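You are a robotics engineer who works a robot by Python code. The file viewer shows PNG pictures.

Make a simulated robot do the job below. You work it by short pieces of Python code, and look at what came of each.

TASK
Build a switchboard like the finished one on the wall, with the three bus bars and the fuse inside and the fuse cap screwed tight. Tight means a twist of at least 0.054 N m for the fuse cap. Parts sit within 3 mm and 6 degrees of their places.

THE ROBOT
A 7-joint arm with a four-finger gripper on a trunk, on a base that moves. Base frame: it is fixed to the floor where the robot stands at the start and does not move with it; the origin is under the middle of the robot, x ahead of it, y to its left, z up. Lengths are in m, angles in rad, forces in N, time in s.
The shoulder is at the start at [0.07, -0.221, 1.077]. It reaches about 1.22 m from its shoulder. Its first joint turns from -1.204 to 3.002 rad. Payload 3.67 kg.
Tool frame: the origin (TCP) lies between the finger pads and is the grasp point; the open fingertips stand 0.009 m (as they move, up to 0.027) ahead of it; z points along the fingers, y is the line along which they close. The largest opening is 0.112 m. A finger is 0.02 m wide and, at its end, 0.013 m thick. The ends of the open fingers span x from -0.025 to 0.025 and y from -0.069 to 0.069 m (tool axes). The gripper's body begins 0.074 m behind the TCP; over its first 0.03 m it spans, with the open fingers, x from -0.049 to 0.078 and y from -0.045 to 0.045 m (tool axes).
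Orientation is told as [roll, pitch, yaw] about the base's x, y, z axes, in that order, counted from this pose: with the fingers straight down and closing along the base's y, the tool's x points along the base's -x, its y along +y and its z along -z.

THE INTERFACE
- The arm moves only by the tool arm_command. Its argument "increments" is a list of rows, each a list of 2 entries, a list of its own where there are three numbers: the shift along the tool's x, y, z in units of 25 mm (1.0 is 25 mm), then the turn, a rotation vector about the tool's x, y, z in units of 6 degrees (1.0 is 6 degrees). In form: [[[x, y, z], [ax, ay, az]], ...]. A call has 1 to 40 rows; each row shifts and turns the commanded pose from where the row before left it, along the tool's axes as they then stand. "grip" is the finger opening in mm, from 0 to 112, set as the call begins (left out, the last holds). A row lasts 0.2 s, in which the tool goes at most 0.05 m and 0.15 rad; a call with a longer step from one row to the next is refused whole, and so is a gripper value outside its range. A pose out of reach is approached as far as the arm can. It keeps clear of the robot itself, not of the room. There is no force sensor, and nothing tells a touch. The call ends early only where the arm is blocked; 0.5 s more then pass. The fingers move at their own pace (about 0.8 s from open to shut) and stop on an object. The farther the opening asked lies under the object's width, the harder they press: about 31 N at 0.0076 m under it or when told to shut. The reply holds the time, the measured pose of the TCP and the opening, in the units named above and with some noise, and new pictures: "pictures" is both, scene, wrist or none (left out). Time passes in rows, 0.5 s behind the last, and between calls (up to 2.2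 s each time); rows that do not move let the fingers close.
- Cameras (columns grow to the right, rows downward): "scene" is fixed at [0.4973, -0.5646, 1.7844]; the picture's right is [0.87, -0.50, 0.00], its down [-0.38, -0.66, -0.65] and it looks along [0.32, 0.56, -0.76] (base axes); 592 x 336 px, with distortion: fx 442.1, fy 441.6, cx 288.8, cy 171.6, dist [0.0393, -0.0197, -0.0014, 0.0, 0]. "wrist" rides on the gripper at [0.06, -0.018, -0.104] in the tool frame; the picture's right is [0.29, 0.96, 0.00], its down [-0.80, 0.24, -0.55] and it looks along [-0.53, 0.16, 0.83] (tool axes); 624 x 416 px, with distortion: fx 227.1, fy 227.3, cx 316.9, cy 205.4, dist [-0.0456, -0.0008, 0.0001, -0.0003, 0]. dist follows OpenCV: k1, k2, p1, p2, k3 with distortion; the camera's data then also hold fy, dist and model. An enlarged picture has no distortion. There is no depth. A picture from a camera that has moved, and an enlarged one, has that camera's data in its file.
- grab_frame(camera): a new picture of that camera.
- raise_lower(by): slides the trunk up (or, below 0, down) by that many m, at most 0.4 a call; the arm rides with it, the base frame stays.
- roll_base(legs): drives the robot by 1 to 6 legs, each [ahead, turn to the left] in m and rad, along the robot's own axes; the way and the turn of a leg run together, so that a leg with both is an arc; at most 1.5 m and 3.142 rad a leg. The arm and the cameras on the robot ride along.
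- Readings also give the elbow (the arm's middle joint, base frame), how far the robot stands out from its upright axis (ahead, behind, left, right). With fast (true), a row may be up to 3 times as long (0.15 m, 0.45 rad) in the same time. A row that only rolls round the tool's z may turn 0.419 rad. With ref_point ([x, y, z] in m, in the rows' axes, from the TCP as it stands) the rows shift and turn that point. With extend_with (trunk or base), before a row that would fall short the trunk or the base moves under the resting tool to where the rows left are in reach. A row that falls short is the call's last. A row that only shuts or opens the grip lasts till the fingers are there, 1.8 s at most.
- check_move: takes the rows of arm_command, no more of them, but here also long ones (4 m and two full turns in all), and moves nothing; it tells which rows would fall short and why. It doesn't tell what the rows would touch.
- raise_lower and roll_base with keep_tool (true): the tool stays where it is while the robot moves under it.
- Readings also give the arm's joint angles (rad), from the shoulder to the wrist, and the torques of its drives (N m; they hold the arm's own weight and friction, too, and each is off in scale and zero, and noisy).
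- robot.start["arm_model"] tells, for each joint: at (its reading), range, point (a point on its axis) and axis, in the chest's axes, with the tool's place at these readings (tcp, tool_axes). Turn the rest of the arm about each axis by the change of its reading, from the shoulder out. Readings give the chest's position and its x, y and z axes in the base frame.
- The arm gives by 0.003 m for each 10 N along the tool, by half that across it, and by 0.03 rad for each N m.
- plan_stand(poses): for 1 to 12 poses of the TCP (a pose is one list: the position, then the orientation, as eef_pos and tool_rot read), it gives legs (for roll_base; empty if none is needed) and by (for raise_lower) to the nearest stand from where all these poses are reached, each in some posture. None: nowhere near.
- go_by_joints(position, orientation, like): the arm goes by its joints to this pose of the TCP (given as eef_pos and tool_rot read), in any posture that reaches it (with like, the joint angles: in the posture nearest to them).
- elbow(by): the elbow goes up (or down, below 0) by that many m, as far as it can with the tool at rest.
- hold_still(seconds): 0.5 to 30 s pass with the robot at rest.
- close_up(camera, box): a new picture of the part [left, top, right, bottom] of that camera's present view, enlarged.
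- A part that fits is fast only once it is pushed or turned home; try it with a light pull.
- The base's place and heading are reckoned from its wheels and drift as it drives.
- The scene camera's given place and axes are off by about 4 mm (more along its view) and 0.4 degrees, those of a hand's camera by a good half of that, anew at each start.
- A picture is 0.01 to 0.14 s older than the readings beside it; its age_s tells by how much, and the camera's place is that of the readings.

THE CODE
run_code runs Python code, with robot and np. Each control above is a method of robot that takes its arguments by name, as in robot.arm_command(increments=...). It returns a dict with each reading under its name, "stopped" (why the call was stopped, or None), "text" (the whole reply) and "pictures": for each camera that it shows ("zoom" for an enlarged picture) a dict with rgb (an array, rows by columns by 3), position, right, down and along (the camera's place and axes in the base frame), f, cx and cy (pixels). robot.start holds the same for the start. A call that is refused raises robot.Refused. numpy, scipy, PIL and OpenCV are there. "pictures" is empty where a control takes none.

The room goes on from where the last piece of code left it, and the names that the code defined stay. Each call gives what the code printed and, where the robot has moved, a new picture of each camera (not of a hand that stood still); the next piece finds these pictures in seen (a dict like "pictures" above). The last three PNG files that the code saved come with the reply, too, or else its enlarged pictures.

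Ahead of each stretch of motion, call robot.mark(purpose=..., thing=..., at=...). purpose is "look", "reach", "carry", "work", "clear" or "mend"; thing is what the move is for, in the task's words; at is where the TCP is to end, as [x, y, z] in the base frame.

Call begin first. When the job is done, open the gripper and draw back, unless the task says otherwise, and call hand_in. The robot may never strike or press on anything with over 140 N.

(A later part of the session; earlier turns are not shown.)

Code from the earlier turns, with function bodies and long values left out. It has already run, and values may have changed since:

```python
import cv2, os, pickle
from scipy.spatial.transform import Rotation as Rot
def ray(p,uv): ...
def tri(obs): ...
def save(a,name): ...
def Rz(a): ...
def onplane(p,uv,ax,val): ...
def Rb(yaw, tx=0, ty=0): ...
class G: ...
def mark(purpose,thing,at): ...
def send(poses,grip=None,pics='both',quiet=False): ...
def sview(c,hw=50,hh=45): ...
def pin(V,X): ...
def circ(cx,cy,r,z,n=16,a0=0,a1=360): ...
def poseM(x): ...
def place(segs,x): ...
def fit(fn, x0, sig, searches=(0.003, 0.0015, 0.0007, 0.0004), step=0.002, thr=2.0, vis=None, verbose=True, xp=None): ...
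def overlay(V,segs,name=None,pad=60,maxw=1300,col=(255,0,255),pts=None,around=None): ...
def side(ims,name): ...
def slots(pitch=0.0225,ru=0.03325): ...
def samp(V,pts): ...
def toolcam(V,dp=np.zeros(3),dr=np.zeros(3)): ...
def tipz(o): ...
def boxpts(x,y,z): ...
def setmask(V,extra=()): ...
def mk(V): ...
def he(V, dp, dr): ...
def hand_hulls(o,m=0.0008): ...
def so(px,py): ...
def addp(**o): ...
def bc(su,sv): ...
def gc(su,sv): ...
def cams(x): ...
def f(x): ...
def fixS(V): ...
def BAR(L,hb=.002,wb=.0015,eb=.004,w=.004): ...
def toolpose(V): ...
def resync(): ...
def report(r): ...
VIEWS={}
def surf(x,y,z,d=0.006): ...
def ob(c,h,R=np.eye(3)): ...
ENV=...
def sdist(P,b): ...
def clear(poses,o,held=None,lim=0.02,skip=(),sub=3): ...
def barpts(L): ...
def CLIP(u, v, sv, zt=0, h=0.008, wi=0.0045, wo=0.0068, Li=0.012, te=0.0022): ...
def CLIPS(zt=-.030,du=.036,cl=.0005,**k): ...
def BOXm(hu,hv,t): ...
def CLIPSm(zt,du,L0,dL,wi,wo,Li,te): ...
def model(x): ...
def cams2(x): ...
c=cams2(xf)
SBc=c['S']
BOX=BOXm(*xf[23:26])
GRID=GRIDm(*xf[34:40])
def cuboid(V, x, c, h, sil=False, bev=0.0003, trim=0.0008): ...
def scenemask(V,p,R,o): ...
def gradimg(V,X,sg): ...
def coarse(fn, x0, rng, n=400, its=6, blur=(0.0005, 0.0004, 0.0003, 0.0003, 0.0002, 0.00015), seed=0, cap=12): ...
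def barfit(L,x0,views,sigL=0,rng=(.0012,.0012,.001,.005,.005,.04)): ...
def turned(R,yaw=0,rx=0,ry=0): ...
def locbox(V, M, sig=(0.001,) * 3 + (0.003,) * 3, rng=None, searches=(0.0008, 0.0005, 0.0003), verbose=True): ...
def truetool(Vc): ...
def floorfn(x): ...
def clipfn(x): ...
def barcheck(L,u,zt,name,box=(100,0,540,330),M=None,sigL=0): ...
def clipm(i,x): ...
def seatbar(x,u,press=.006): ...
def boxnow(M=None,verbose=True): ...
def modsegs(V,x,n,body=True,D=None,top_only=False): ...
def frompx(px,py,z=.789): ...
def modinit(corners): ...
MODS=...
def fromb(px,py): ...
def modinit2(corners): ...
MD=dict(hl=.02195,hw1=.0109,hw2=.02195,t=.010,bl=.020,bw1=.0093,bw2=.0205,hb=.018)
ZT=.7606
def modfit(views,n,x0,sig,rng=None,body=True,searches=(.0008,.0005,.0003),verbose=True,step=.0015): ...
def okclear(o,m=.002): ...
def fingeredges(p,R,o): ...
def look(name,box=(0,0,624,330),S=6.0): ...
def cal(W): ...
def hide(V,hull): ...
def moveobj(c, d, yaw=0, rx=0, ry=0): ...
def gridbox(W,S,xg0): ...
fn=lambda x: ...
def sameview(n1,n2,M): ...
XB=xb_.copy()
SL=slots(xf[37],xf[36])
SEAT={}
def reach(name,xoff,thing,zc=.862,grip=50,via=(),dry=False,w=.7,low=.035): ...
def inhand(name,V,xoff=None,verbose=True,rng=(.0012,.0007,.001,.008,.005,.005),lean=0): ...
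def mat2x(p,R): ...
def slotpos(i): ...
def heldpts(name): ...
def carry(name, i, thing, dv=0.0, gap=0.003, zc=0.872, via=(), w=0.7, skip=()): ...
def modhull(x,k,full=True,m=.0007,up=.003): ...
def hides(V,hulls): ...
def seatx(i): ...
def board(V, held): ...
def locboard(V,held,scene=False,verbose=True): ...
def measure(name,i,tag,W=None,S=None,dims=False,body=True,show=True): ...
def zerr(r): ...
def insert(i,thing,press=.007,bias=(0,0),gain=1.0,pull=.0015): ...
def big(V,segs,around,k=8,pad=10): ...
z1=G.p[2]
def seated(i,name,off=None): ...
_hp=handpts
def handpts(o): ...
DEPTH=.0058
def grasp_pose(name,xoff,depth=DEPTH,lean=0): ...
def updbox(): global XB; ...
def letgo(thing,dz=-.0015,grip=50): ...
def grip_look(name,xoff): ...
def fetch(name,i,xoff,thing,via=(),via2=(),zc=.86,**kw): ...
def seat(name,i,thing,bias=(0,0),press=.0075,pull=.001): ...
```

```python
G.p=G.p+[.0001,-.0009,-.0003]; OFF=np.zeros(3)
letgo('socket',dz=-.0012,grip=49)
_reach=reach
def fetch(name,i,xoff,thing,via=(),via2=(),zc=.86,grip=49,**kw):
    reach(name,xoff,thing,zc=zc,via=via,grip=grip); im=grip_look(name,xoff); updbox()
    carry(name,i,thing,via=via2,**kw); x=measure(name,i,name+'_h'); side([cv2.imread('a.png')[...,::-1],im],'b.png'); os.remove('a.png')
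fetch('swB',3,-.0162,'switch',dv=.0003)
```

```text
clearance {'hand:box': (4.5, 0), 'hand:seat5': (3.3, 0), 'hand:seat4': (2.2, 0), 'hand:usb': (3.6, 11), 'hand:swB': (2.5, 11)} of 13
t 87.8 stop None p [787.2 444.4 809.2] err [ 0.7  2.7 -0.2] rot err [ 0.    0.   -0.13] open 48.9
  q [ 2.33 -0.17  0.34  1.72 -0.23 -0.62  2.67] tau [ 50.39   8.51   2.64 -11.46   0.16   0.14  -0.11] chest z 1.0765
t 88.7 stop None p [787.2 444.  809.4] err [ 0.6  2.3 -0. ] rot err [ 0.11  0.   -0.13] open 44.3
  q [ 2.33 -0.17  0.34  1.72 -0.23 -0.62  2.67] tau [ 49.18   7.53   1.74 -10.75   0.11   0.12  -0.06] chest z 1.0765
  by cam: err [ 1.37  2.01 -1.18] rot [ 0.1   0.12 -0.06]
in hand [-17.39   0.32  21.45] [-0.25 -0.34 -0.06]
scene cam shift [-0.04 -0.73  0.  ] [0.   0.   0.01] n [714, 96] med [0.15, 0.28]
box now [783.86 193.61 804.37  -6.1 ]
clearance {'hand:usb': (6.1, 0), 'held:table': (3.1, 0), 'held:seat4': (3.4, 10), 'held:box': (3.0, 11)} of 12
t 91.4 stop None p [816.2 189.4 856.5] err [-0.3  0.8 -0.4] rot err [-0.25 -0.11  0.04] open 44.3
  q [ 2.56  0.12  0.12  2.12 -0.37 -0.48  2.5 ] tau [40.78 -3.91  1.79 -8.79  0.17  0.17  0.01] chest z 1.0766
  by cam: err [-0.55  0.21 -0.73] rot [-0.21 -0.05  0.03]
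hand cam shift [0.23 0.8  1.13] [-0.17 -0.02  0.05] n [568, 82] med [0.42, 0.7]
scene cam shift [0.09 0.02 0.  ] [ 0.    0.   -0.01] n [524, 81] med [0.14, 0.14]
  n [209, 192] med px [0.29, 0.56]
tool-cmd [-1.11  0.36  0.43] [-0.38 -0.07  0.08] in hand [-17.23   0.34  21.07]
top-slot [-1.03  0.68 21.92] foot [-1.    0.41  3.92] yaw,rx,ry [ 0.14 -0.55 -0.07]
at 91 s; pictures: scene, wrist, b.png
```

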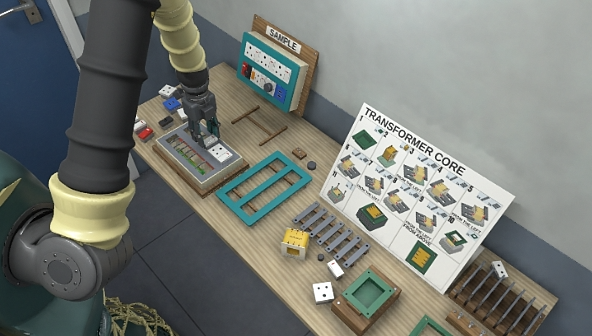

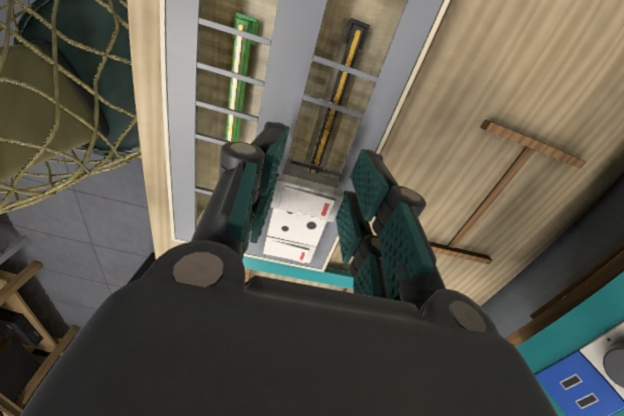

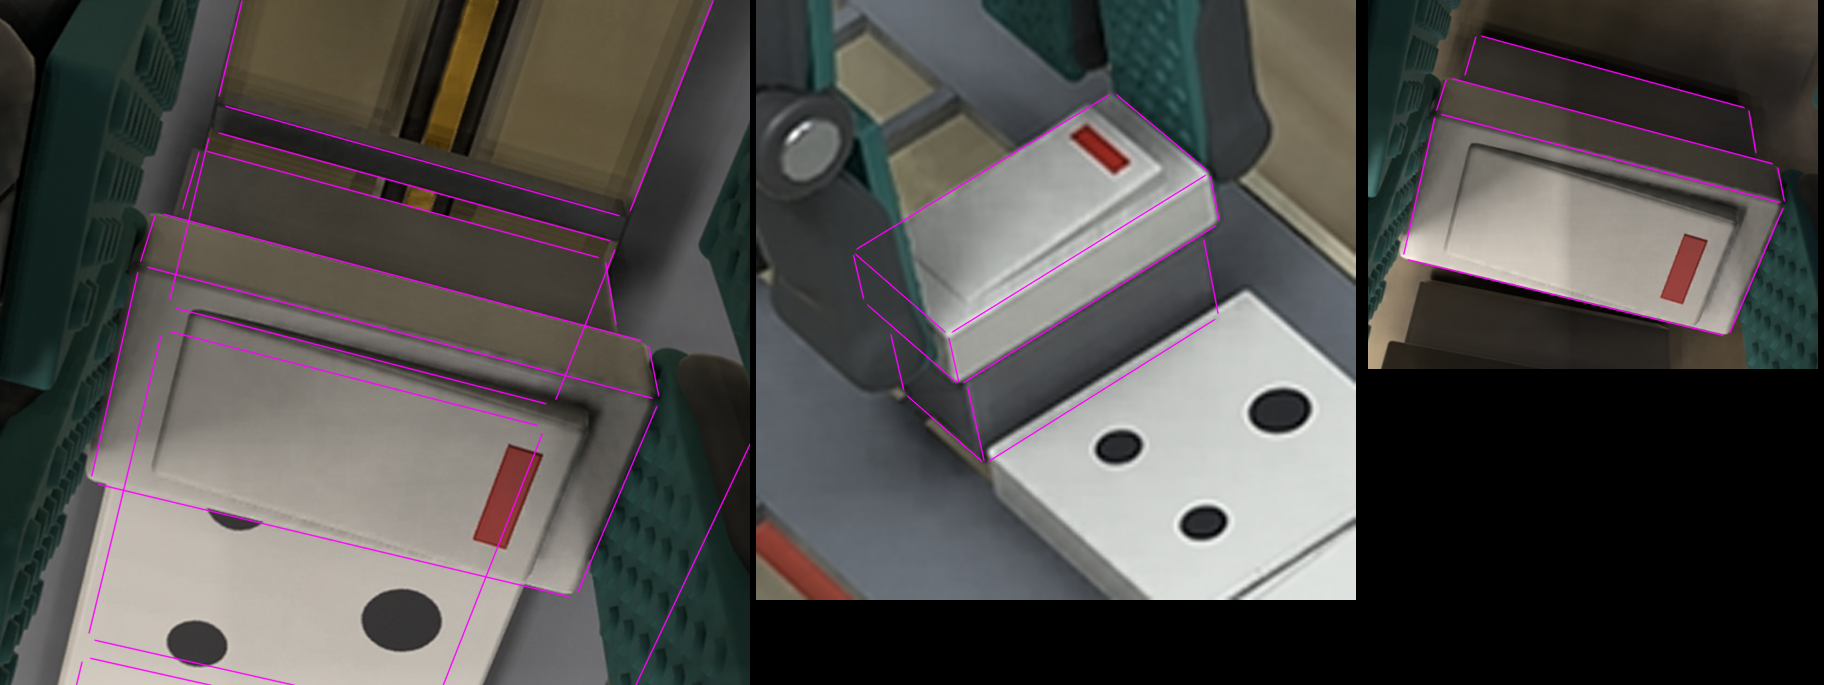

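```python
MD.update(hl=.02212,bl=.0202,bw1=.0092,hw2=.0221,bw2=.0204,t=.0098,hb=.0182)
x=measure('swB',3,'swB_h',dims=True); im=cv2.imread('a.png')[...,::-1]
x=measure('swB',3,'swB_h'); im=cv2.imread('a.png')[...,::-1]; save(im,'b.png')
assert abs(G.foot[0]-slotpos(3)[0]+.0011)<.0004
seat('swB',3,'switch')
```

```text
hand cam shift [0.21 0.8  1.14] [-0.17 -0.03  0.05] n [567, 80] med [0.43, 1.05]
scene cam shift [0.09 0.01 0.  ] [ 0.    0.   -0.02] n [524, 81] med [0.15, 0.19]
  n [233, 189] med px [0.23, 0.47]
dims [-0.0242 -0.0174 -0.4009  0.1914 -0.1854 -0.0838]
tool-cmd [-1.12  0.36  0.44] [-0.38 -0.09  0.08] in hand [-17.12   0.05  21.47]
top-slot [-1.34  0.78 21.53] foot [-1.27  0.52  3.53] yaw,rx,ry [ 0.25 -0.53 -0.14]
hand cam shift [0.22 0.8  1.13] [-0.16 -0.03  0.05] n [563, 82] med [0.43, 1.05]
scene cam shift [0.09 0.01 0.  ] [ 0.    0.   -0.02] n [524, 81] med [0.14, 0.2]
  n [225, 189] med px [0.42, 0.44]
tool-cmd [-1.12  0.36  0.43] [-0.38 -0.08  0.08] in hand [-17.13  -0.07  21.19]
top-slot [-1.46  0.77 21.81] foot [-1.47  0.4   3.81] yaw,rx,ry [ 0.09 -0.75  0.03]
entry: lag -1.1 mm [ 40.4  -3.7   2.7 -10.2   0.1   0.2  -0.2]
press: lag 6.3 mm [31.8 -3.6  2.4 -7.6  0.2  1.8 -0.1]
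pull: lag -2.0 mm [ 44.8  -3.6   2.4 -11.6   0.1   1.2  -0.1]
hand cam shift [0.04 0.68 1.35] [-0.02 -0.01  0.04] n [512, 84] med [0.54, 1.36]
scene cam shift [0.02 0.01 0.  ] [ 0.    0.   -0.01] n [509, 78] med [0.14, 0.19]
  n [111, 94] med px [0.55, 0.08]
tool-cmd [-1.09  0.04 -0.96] [-0.44 -0.02  0.06] in hand [-17.41  -0.2   20.62]
top-slot [-0.11 -0.25  0.2 ] foot [ -0.14  -0.49 -17.8 ] yaw,rx,ry [ 0.08 -0.48  0.07]
height over seat by the hand: 0.03 mm
at 94 s; pictures: scene, wrist, b.png, a.png
```

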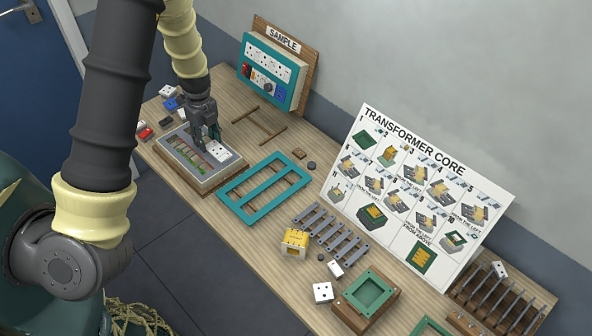

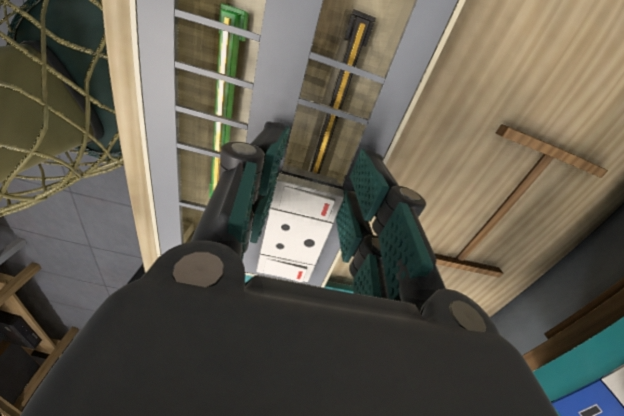

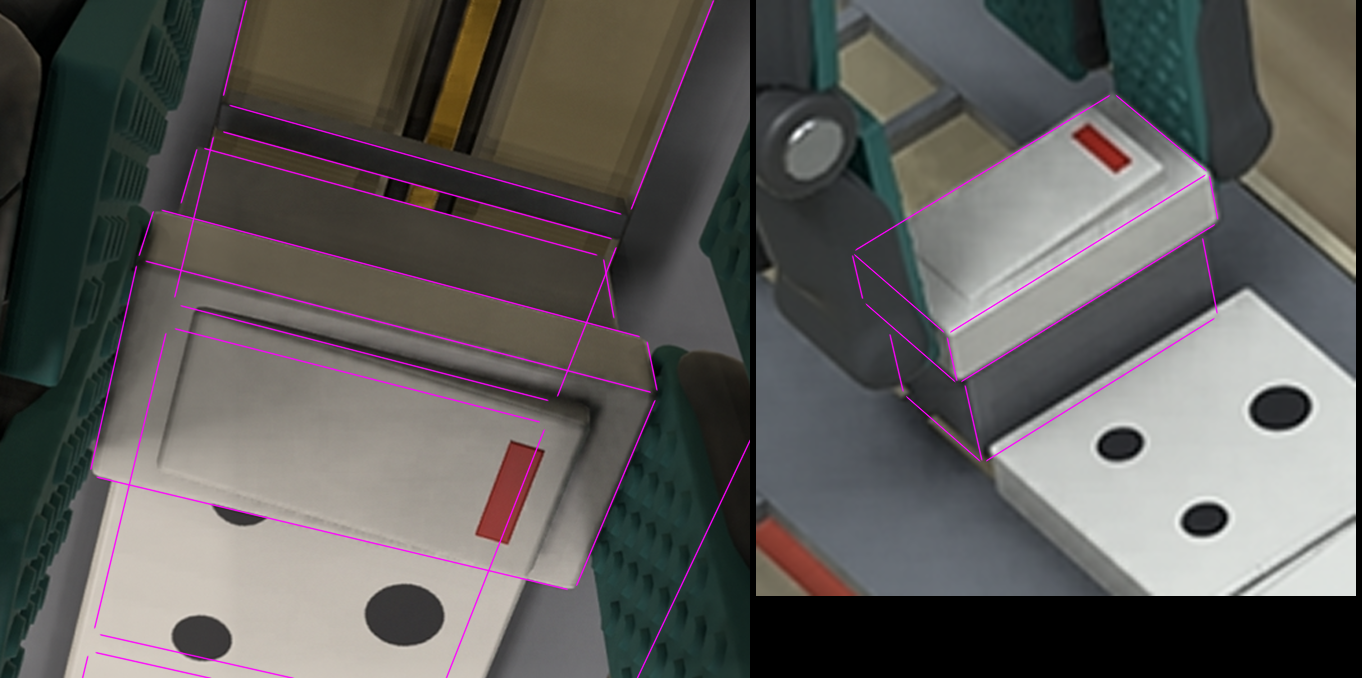

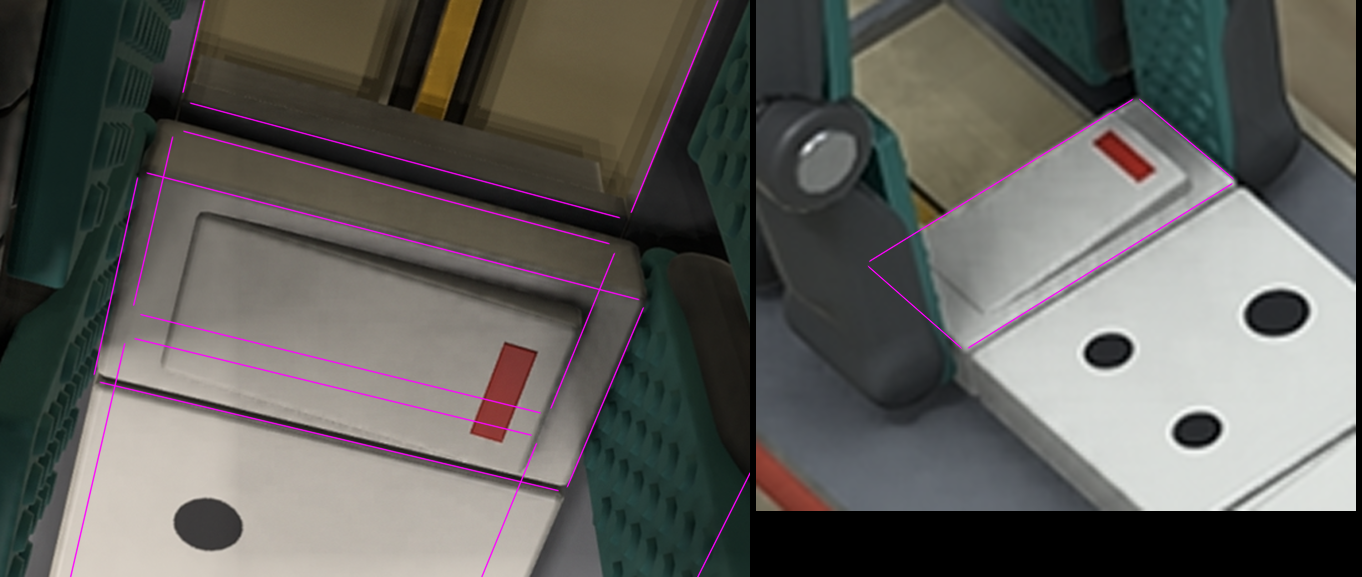

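```python
def board(V,held):
    hs=[modhull(seatx(i),SL[i][2],False) for i in SEAT]
    out=[(hides(V,held+hs)['mask'],np.r_[place(GRID[4:],XB),place(BOX[:4],XB)])]
    s=[]
    for i in SEAT:
        if SEAT[i][1] is None or (held and i==getattr(G,'cur',-1)): continue
        x=seatx(i)
        for e in np.array(modsegs(V,x,SL[i][2],False,top_only=True)):
            if abs(e[0,1]-e[1,1])<1e-6:
                j=i-1 if e[0,1]>0 else i+1
                if j in SEAT and SL[j][0]==SL[i][0]: continue
            s+=list(place([e],x))
    if s: out.append((hides(V,held)['mask'],np.array(s)))
    return out
SEAT[3][1][1]=SL[3][1]; SEAT[4][1][0]=SL[4][0]-.0001
letgo('switch',dz=-.0012,grip=49)
fetch('sockB',2,-.005,'socket',dv=.0003)
```

```text
clearance {'hand:box': (5.4, 0), 'hand:seat4': (4.9, 0), 'hand:seat3': (1.4, 0), 'hand:sockB': (2.5, 11)} of 13
t 98.4 stop None p [879.4 514.7 809.1] err [ 1.   1.5 -0.3] rot err [-0.11 -0.04 -0.41] open 49.2
  q [ 2.15 -0.11  0.38  1.37 -0.36 -0.83  2.37] tau [ 57.2    5.74   4.17 -12.88   0.07   0.22  -0.02] chest z 1.0765
t 99.4 stop None p [879.  514.6 809. ] err [ 0.6  1.4 -0.4] rot err [-0.11 -0.04 -0.01] open 44.8
  q [ 2.15 -0.11  0.39  1.37 -0.36 -0.83  2.36] tau [ 56.55   4.99   3.91 -12.61   0.08  -0.04  -0.03] chest z 1.0765
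  by cam: err [ 0.47  1.86 -1.29] rot [-0.03  0.13  0.01]
in hand [-5.34  0.06 20.83] [0.15 0.06 0.62]
scene cam shift [-0.05 -0.02  0.  ] [0. 0. 0.] n [676, 80] med [0.14, 0.41]
box now [783.91 193.63 804.37  -6.17]
clearance {'held:table': (3.6, 0), 'held:seat3': (2.5, 13), 'held:box': (3.0, 13)} of 14
t 102.7 stop None p [815.9 212.3 857.1] err [-0.9  2.   0.9] rot err [-0.13  0.01 -0.36] open 44.8
  q [ 2.55  0.1   0.15  2.09 -0.36 -0.5   2.55] tau [41.29 -2.7   2.97 -9.57  0.23  0.02 -0.05] chest z 1.0760
  by cam: err [-0.34  1.92  0.81] rot [-0.04  0.07 -0.31]
hand cam shift [ 0.04 -0.48 -0.61] [-0.1   0.02  0.07] n [470, 75] med [0.41, 0.67]
scene cam shift [-0.02 -0.07  0.  ] [ 0.    0.   -0.03] n [500, 66] med [0.12, 0.37]
  n [262, 204] med px [0.24, 0.36]
tool-cmd [-1.1   0.81  0.22] [-0.14  0.09 -0.23] in hand [-5.4  -0.01 20.88]
top-slot [-1.23  0.98 21.19] foot [-1.27  0.95  3.19] yaw,rx,ry [-0.27 -0.06  0.09]
at 103 s; pictures: scene, wrist, b.png
```

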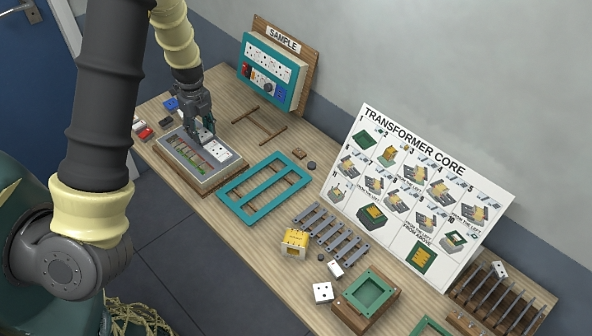

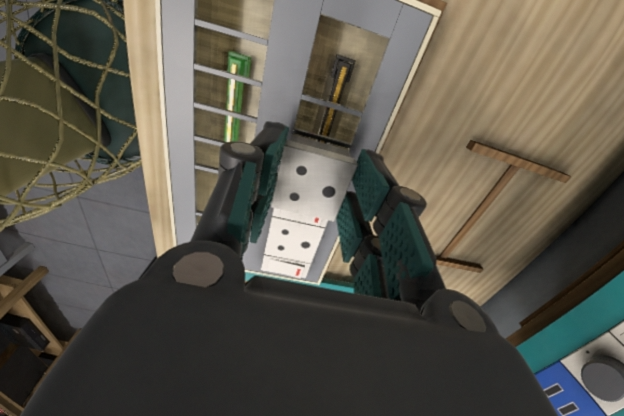

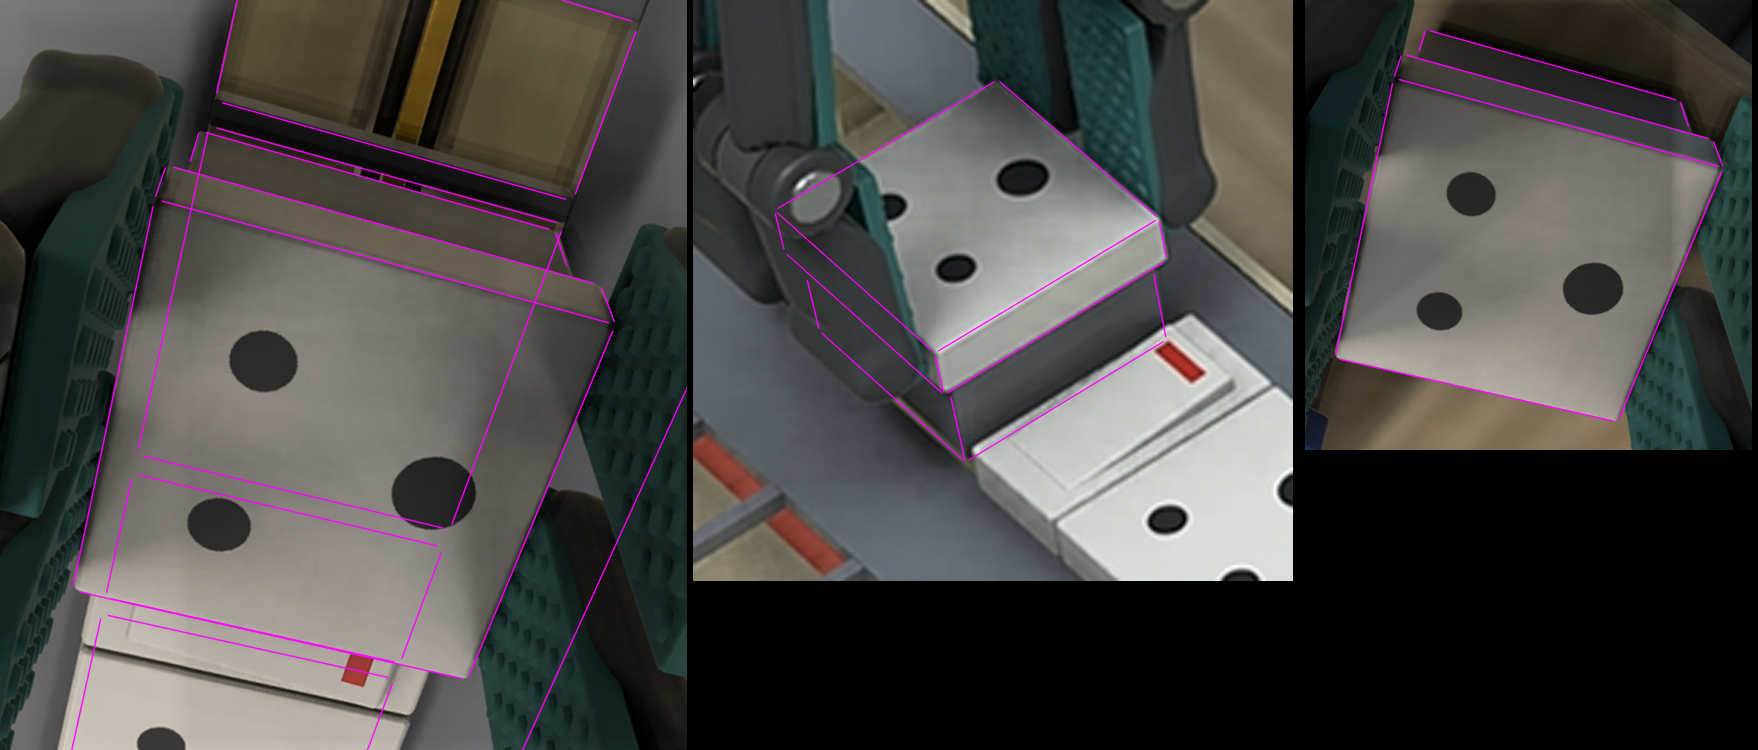

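```python
seat('sockB',2,'socket')
im=cv2.imread('a.png')[...,::-1]; save(im,'a.png')
S=fixS(sview((1.06,-.63,.80),75,62)); SR=S
save(cv2.resize(S['rgb'],None,fx=1.8,fy=1.8,interpolation=cv2.INTER_CUBIC),'b.png')
V=cal(VIEWS['grid_h']); save(cv2.resize(V['rgb'],None,fx=.35,fy=.35,interpolation=cv2.INTER_AREA),'c.png')
```

```text
entry: lag 0.7 mm [41.1 -2.3  2.1 -9.8  0.1  0.1 -0.1]
press: lag 7.4 mm [29.5 -4.1  0.4 -5.4  0.1  0.6 -0.1]
pull: lag -0.9 mm [ 45.5  -1.9   1.7 -10.7   0.    0.1  -0.1]
hand cam shift [1.02 0.04 0.03] [-0.11  0.02  0.06] n [463, 60] med [0.51, 0.75]
scene cam shift [-0.02 -0.07  0.  ] [ 0.    0.   -0.03] n [497, 63] med [0.12, 0.39]
  n [162, 104] med px [0.3, 0.16]
tool-cmd [-1.18  0.83 -0.86] [-0.06  0.11 -0.01] in hand [-5.36 -0.11 20.69]
top-slot [-0.13  0.13  0.1 ] foot [ -0.1    0.26 -17.9 ] yaw,rx,ry [ 0.18  0.25 -0.06]
height over seat by the hand: 0.31 mm
at 106 s; pictures: scene, wrist, a.png, b.png, c.png
```

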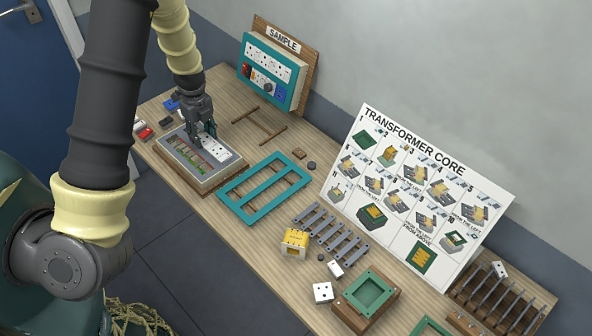

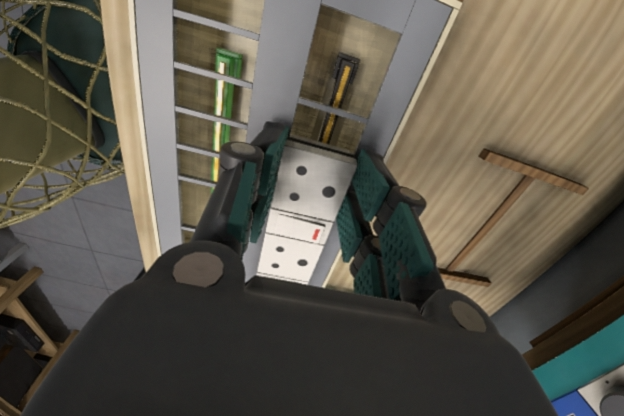

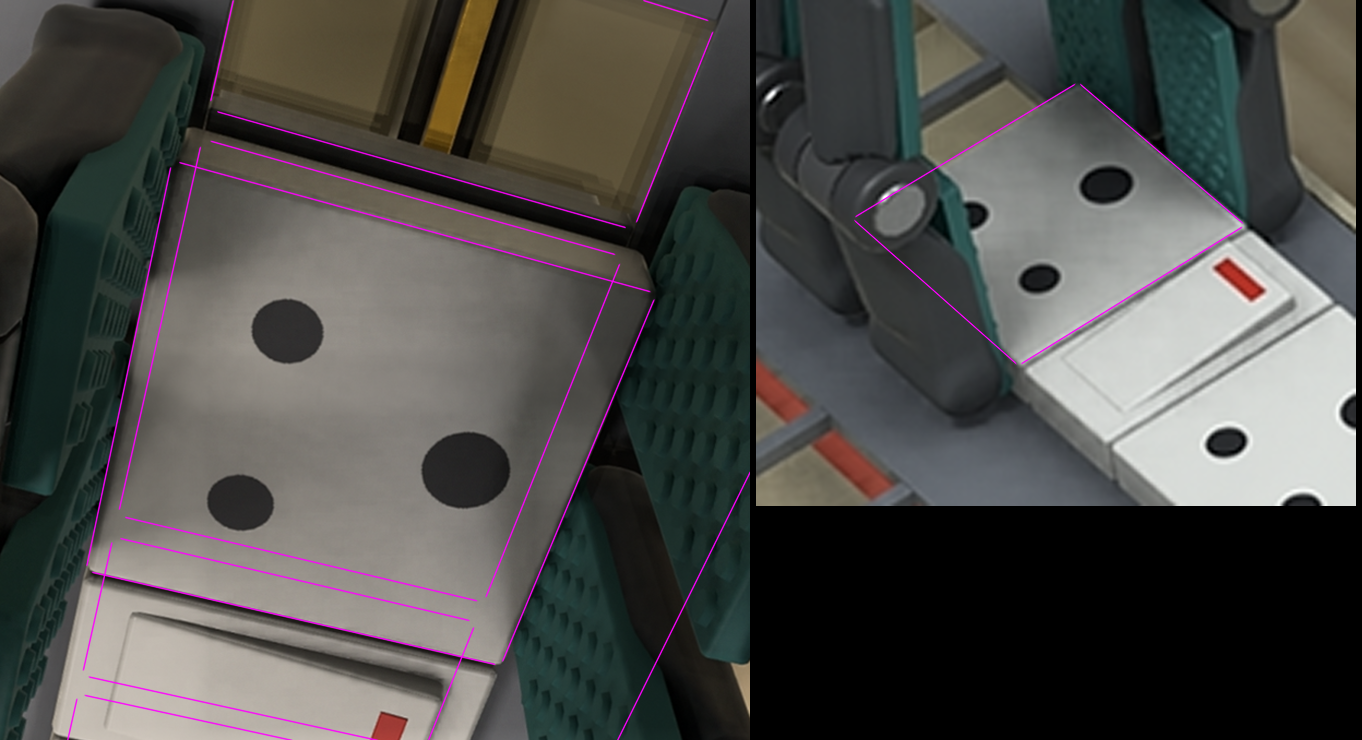

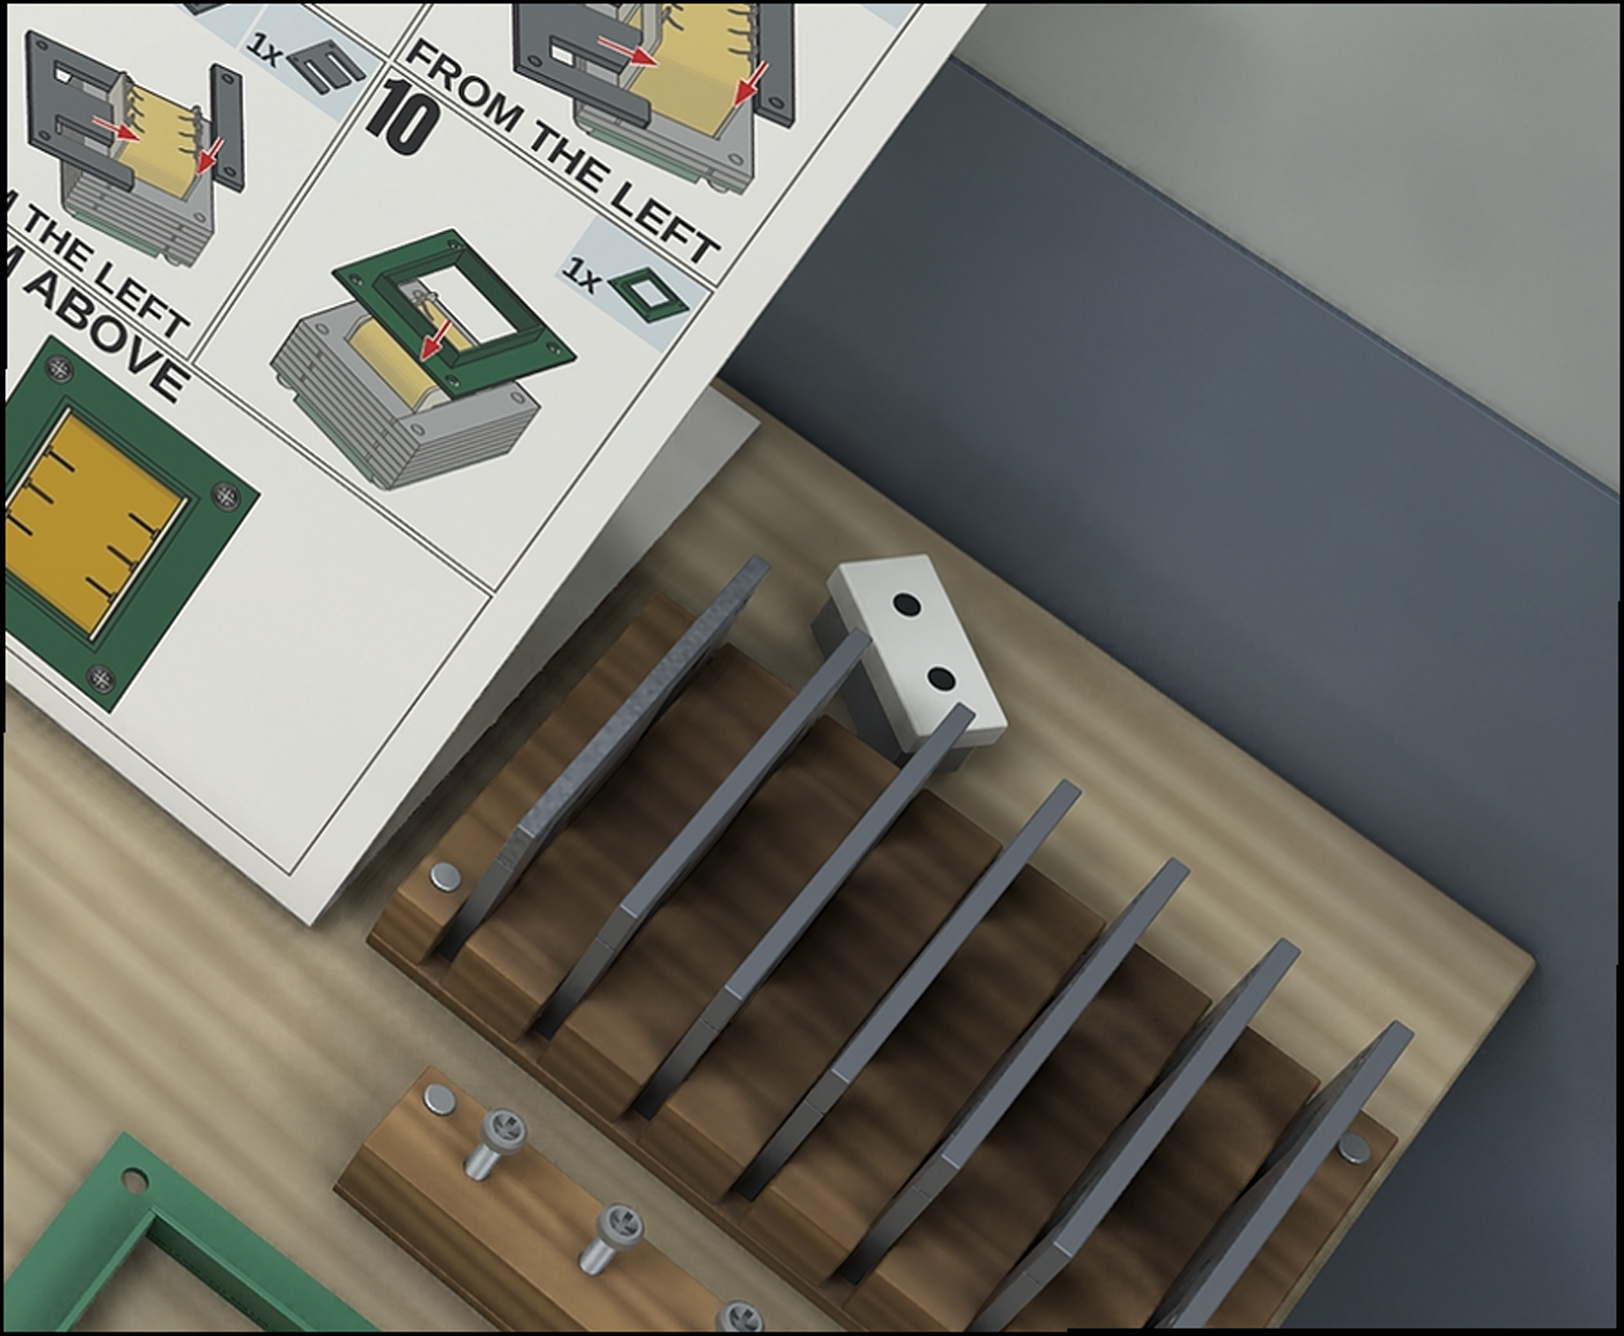

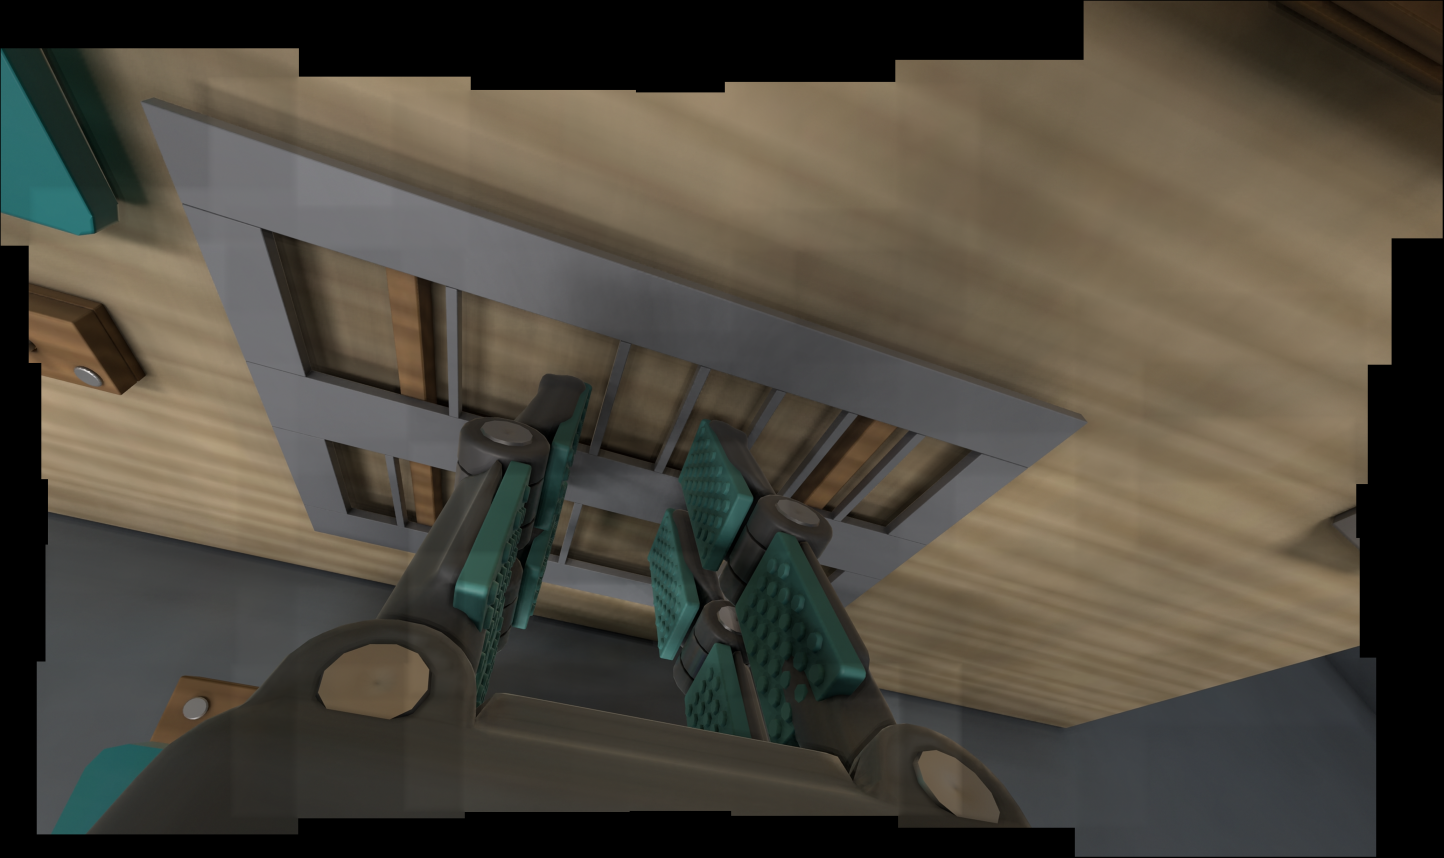

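```python
W0c=c['0']; uv=pin(W0c,[1.02,-.62,.82])[0][0]; print(uv,W0c['rgb'].shape)
save(cv2.resize(W0c['rgb'][650:1395,0:900],None,fx=2,fy=2,interpolation=cv2.INTER_CUBIC),'a.png')
V=cal(VIEWS['grid_hb']); print(V['rgb'].shape); save(V['rgb'][1500:2500,0:1500],'b.png')
```

```text
[ 504.4588 1111.946 ] (1395, 3650, 3)
(2504, 4788, 3)
at 106 s; pictures: a.png, b.png
```

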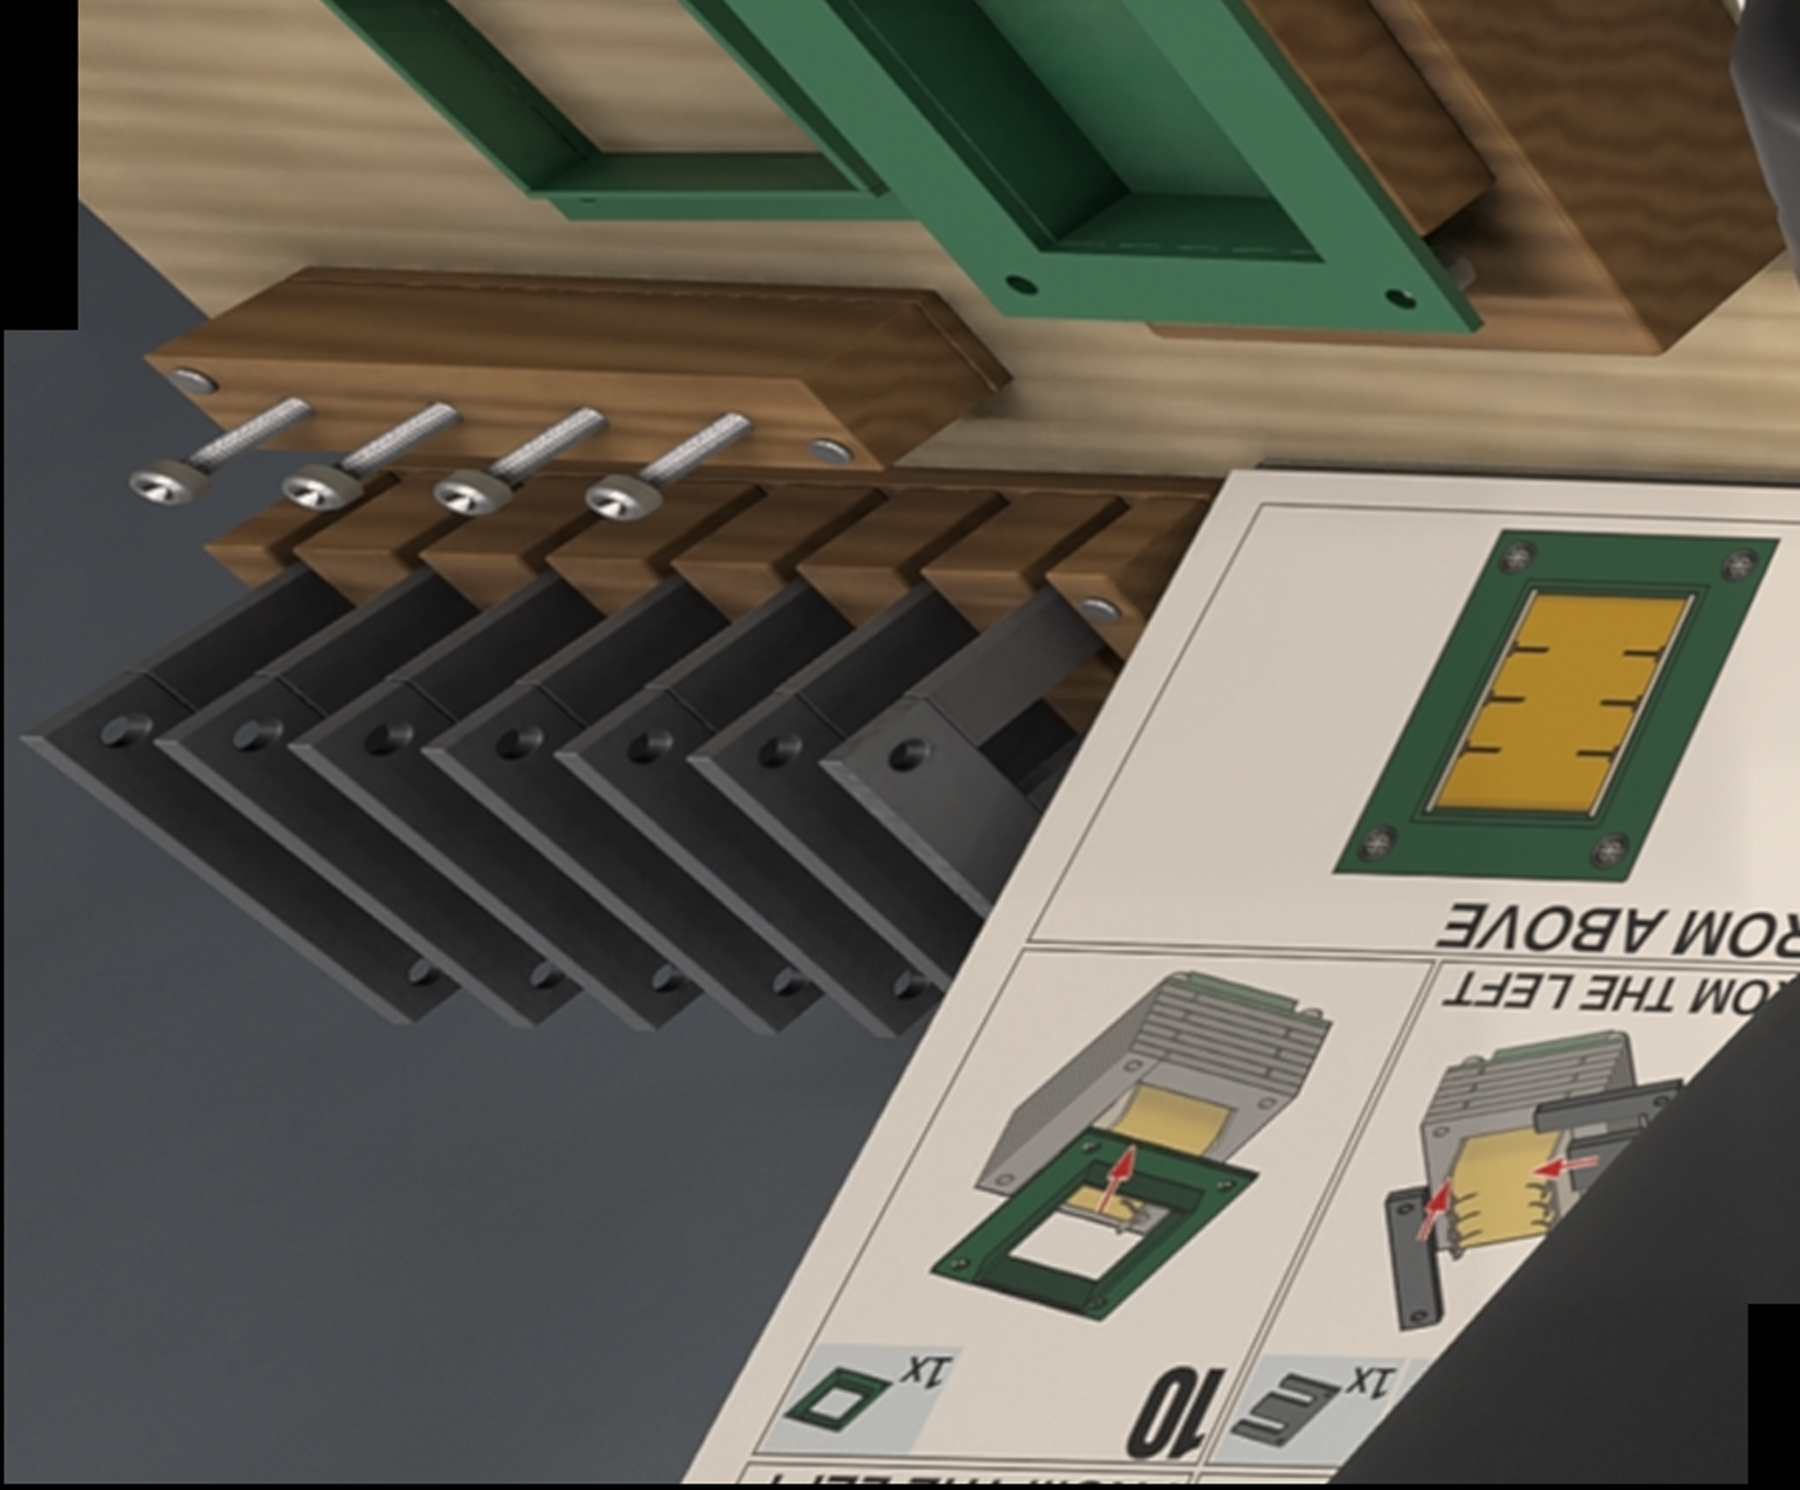

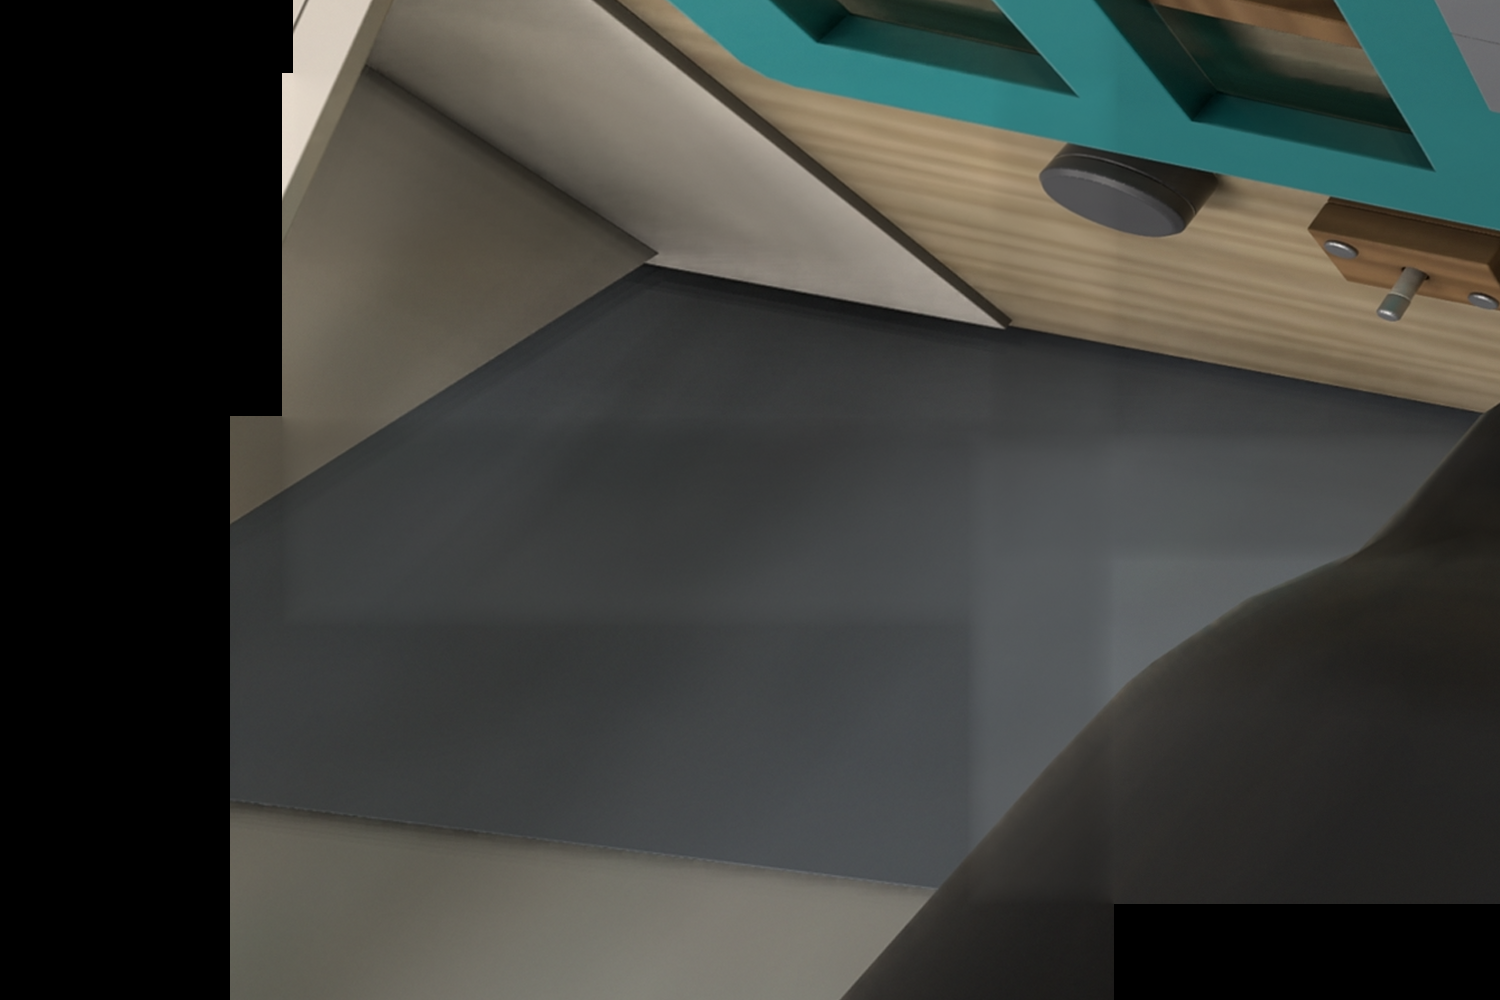

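```python
sp=lambda a:(np.array(a)+.5)/1.8-.5
wp=lambda a:(np.array(a)+.5)/2-.5+[0,650]
for n,a,b in [('lam1 near',(528,832),(832,763)),('lam3 near',(734,993),(566,754)),('lam3 far',(968,708),(886,1036)),('lam4 far',(1072,785),(768,1032)),('lam6 far',(1292,942),(527,1026)),('card corner',(312,925),(1228,470)),('card line',(492,593),(1027,945)),('card line2',(714,289),(752,1457)),('rack screw',(444,877),(1099,607)),('screw1',(505,1127),(617,502))]:
    X,e=tri([(SR,sp(a)),(W0c,wp(b))]); print(n,np.round(X,4),np.round(e,4))
# wall paint line
def line_uz(V,uv):
    d=ray(V,uv); return [(V['position'][[0,2]],x[[0,2]]) for x in d]
V=cal(VIEWS['grid_hb'])
for (o1,d1),(o2,d2) in zip(line_uz(SR,[sp((952,60)),sp((1620,497))]),line_uz(V,[(232,2300),(935,2388)])):
    t=np.linalg.solve(np.c_[d1,-d2],o2-o1); print('paint line',o1+d1*t[0])
print('table back',onplane(SR,sp([(722,383),(1535,960)]),2,ZT),onplane(V,[(1010,1826),(1480,1912)],2,ZT))
print('card foot',onplane(SR,sp((761,423)),2,ZT+.003),onplane(V,(1003,1828),2,ZT+.003))
uvs=[(1481,174+1000-0),]
print('card top right', [np.round(onplane(SBc,(2481,1174),1,v)[0],3) for v in(-.575,-.58,-.585)])
x,o=modfit([SR],1,MODS['pin2'][1],[.002,.002,0,.03],searches=(.001,.0007,.0005)); print(x,np.degrees(x[3]))
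side([overlay(*o[0],maxw=500,pad=30)],'a.png')
```

```text
lam1 near [ 0.9558 -0.6065  0.8273] [0.0003 0.0003]
lam3 near [ 0.9552 -0.6562  0.8275] [0.0002 0.0002]
lam3 far [ 1.0498 -0.6567  0.8277] [0.0001 0.0001]
lam4 far [ 1.0497 -0.6814  0.8274] [0.0002 0.0002]
lam6 far [ 1.0498 -0.7312  0.8275] [0. 0.]
card corner [ 0.9404 -0.5814  0.7643] [0.0001 0.0001]
card line [ 0.9876 -0.5714  0.845 ] [0.0001 0.0001]
card line2 [ 1.0315 -0.572   0.9207] [0.0001 0.0001]
rack screw [ 0.9583 -0.597   0.7866] [0.0001 0.0001]
screw1 [ 0.9079 -0.6385  0.8051] [0. 0.]
paint line [1.1412 0.8974]
paint line [1.1408 0.8973]
table back [[ 1.1351 -0.5699  0.7606]
 [ 1.1339 -0.7754  0.7606]] [[ 1.1327 -0.1618  0.7606]
 [ 1.1333 -0.0312  0.7606]]
card foot [[ 1.1297 -0.5827  0.7636]] [[ 1.1266 -0.1585  0.7636]]
card top right [array([ 1.156, -0.575,  0.955]), array([ 1.113, -0.58 ,  0.999]), array([ 1.07 , -0.585,  1.044])]
  n [173] med px [0.45]
[ 1.0859 -0.6407  0.7886  0.9278] 53.1572459456558
at 106 s; pictures: a.png
```

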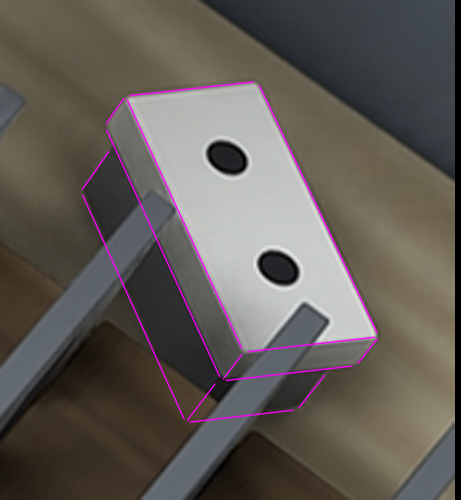

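```python
ENV['wall']=ob((1.241,0,1),(.1,2,1))
for k in range(7): ENV['lam%d'%k]=ob((1.0025,-.6065-.025*k,.795),(.0476,.0024,.0327))
ENV['rack']=ob((1.002,-.682,.773),(.0555,.09,.0125))
Rc_=Rot.from_rotvec([0,np.radians(30.2),0]).as_matrix(); c0_=np.array([.9404,-.371,.7643])
ENV['card']=ob(c0_+Rc_@[.002,0,.152],(.002,.2115,.153),Rc_); ENV['cardfoot']=ob((1.036,-.371,.762),(.095,.2115,.002))
print(onplane(SR,sp([(1397,1139),(1100,922),(660,595),(400,888)]),2,.785))
S=fixS(sview(G.p+[0,0,.1],45,50)); p,R=G.tool
def bx(x,y,z): return cuboid({'position':np.array([0,0,0.])+R.T@(S['position']-p)},np.zeros(6),[np.mean(a) for a in(x,y,z)],[abs(a[1]-a[0])/2 for a in(x,y,z)],bev=0,trim=0)
M=np.array(bx((-.032,.032),(-.045,.045),(-.074,-.135))+bx((-.049,-.03),(-.02,.02),(-.08,-.13))+bx((.045,.078),(-.037,0),(-.09,-.135))+circ(0,0,.036,-.15)+circ(0,0,.05,-.19)+circ(0,0,.05,-.23))@R.T+p
overlay(S,M,'a.png',maxw=1000,pad=40)
```

```text
[[ 1.0548 -0.7709  0.785 ]
 [ 1.0547 -0.7026  0.785 ]
 [ 1.0557 -0.5924  0.785 ]
 [ 0.9501 -0.5916  0.785 ]]
at 106 s; pictures: a.png
```

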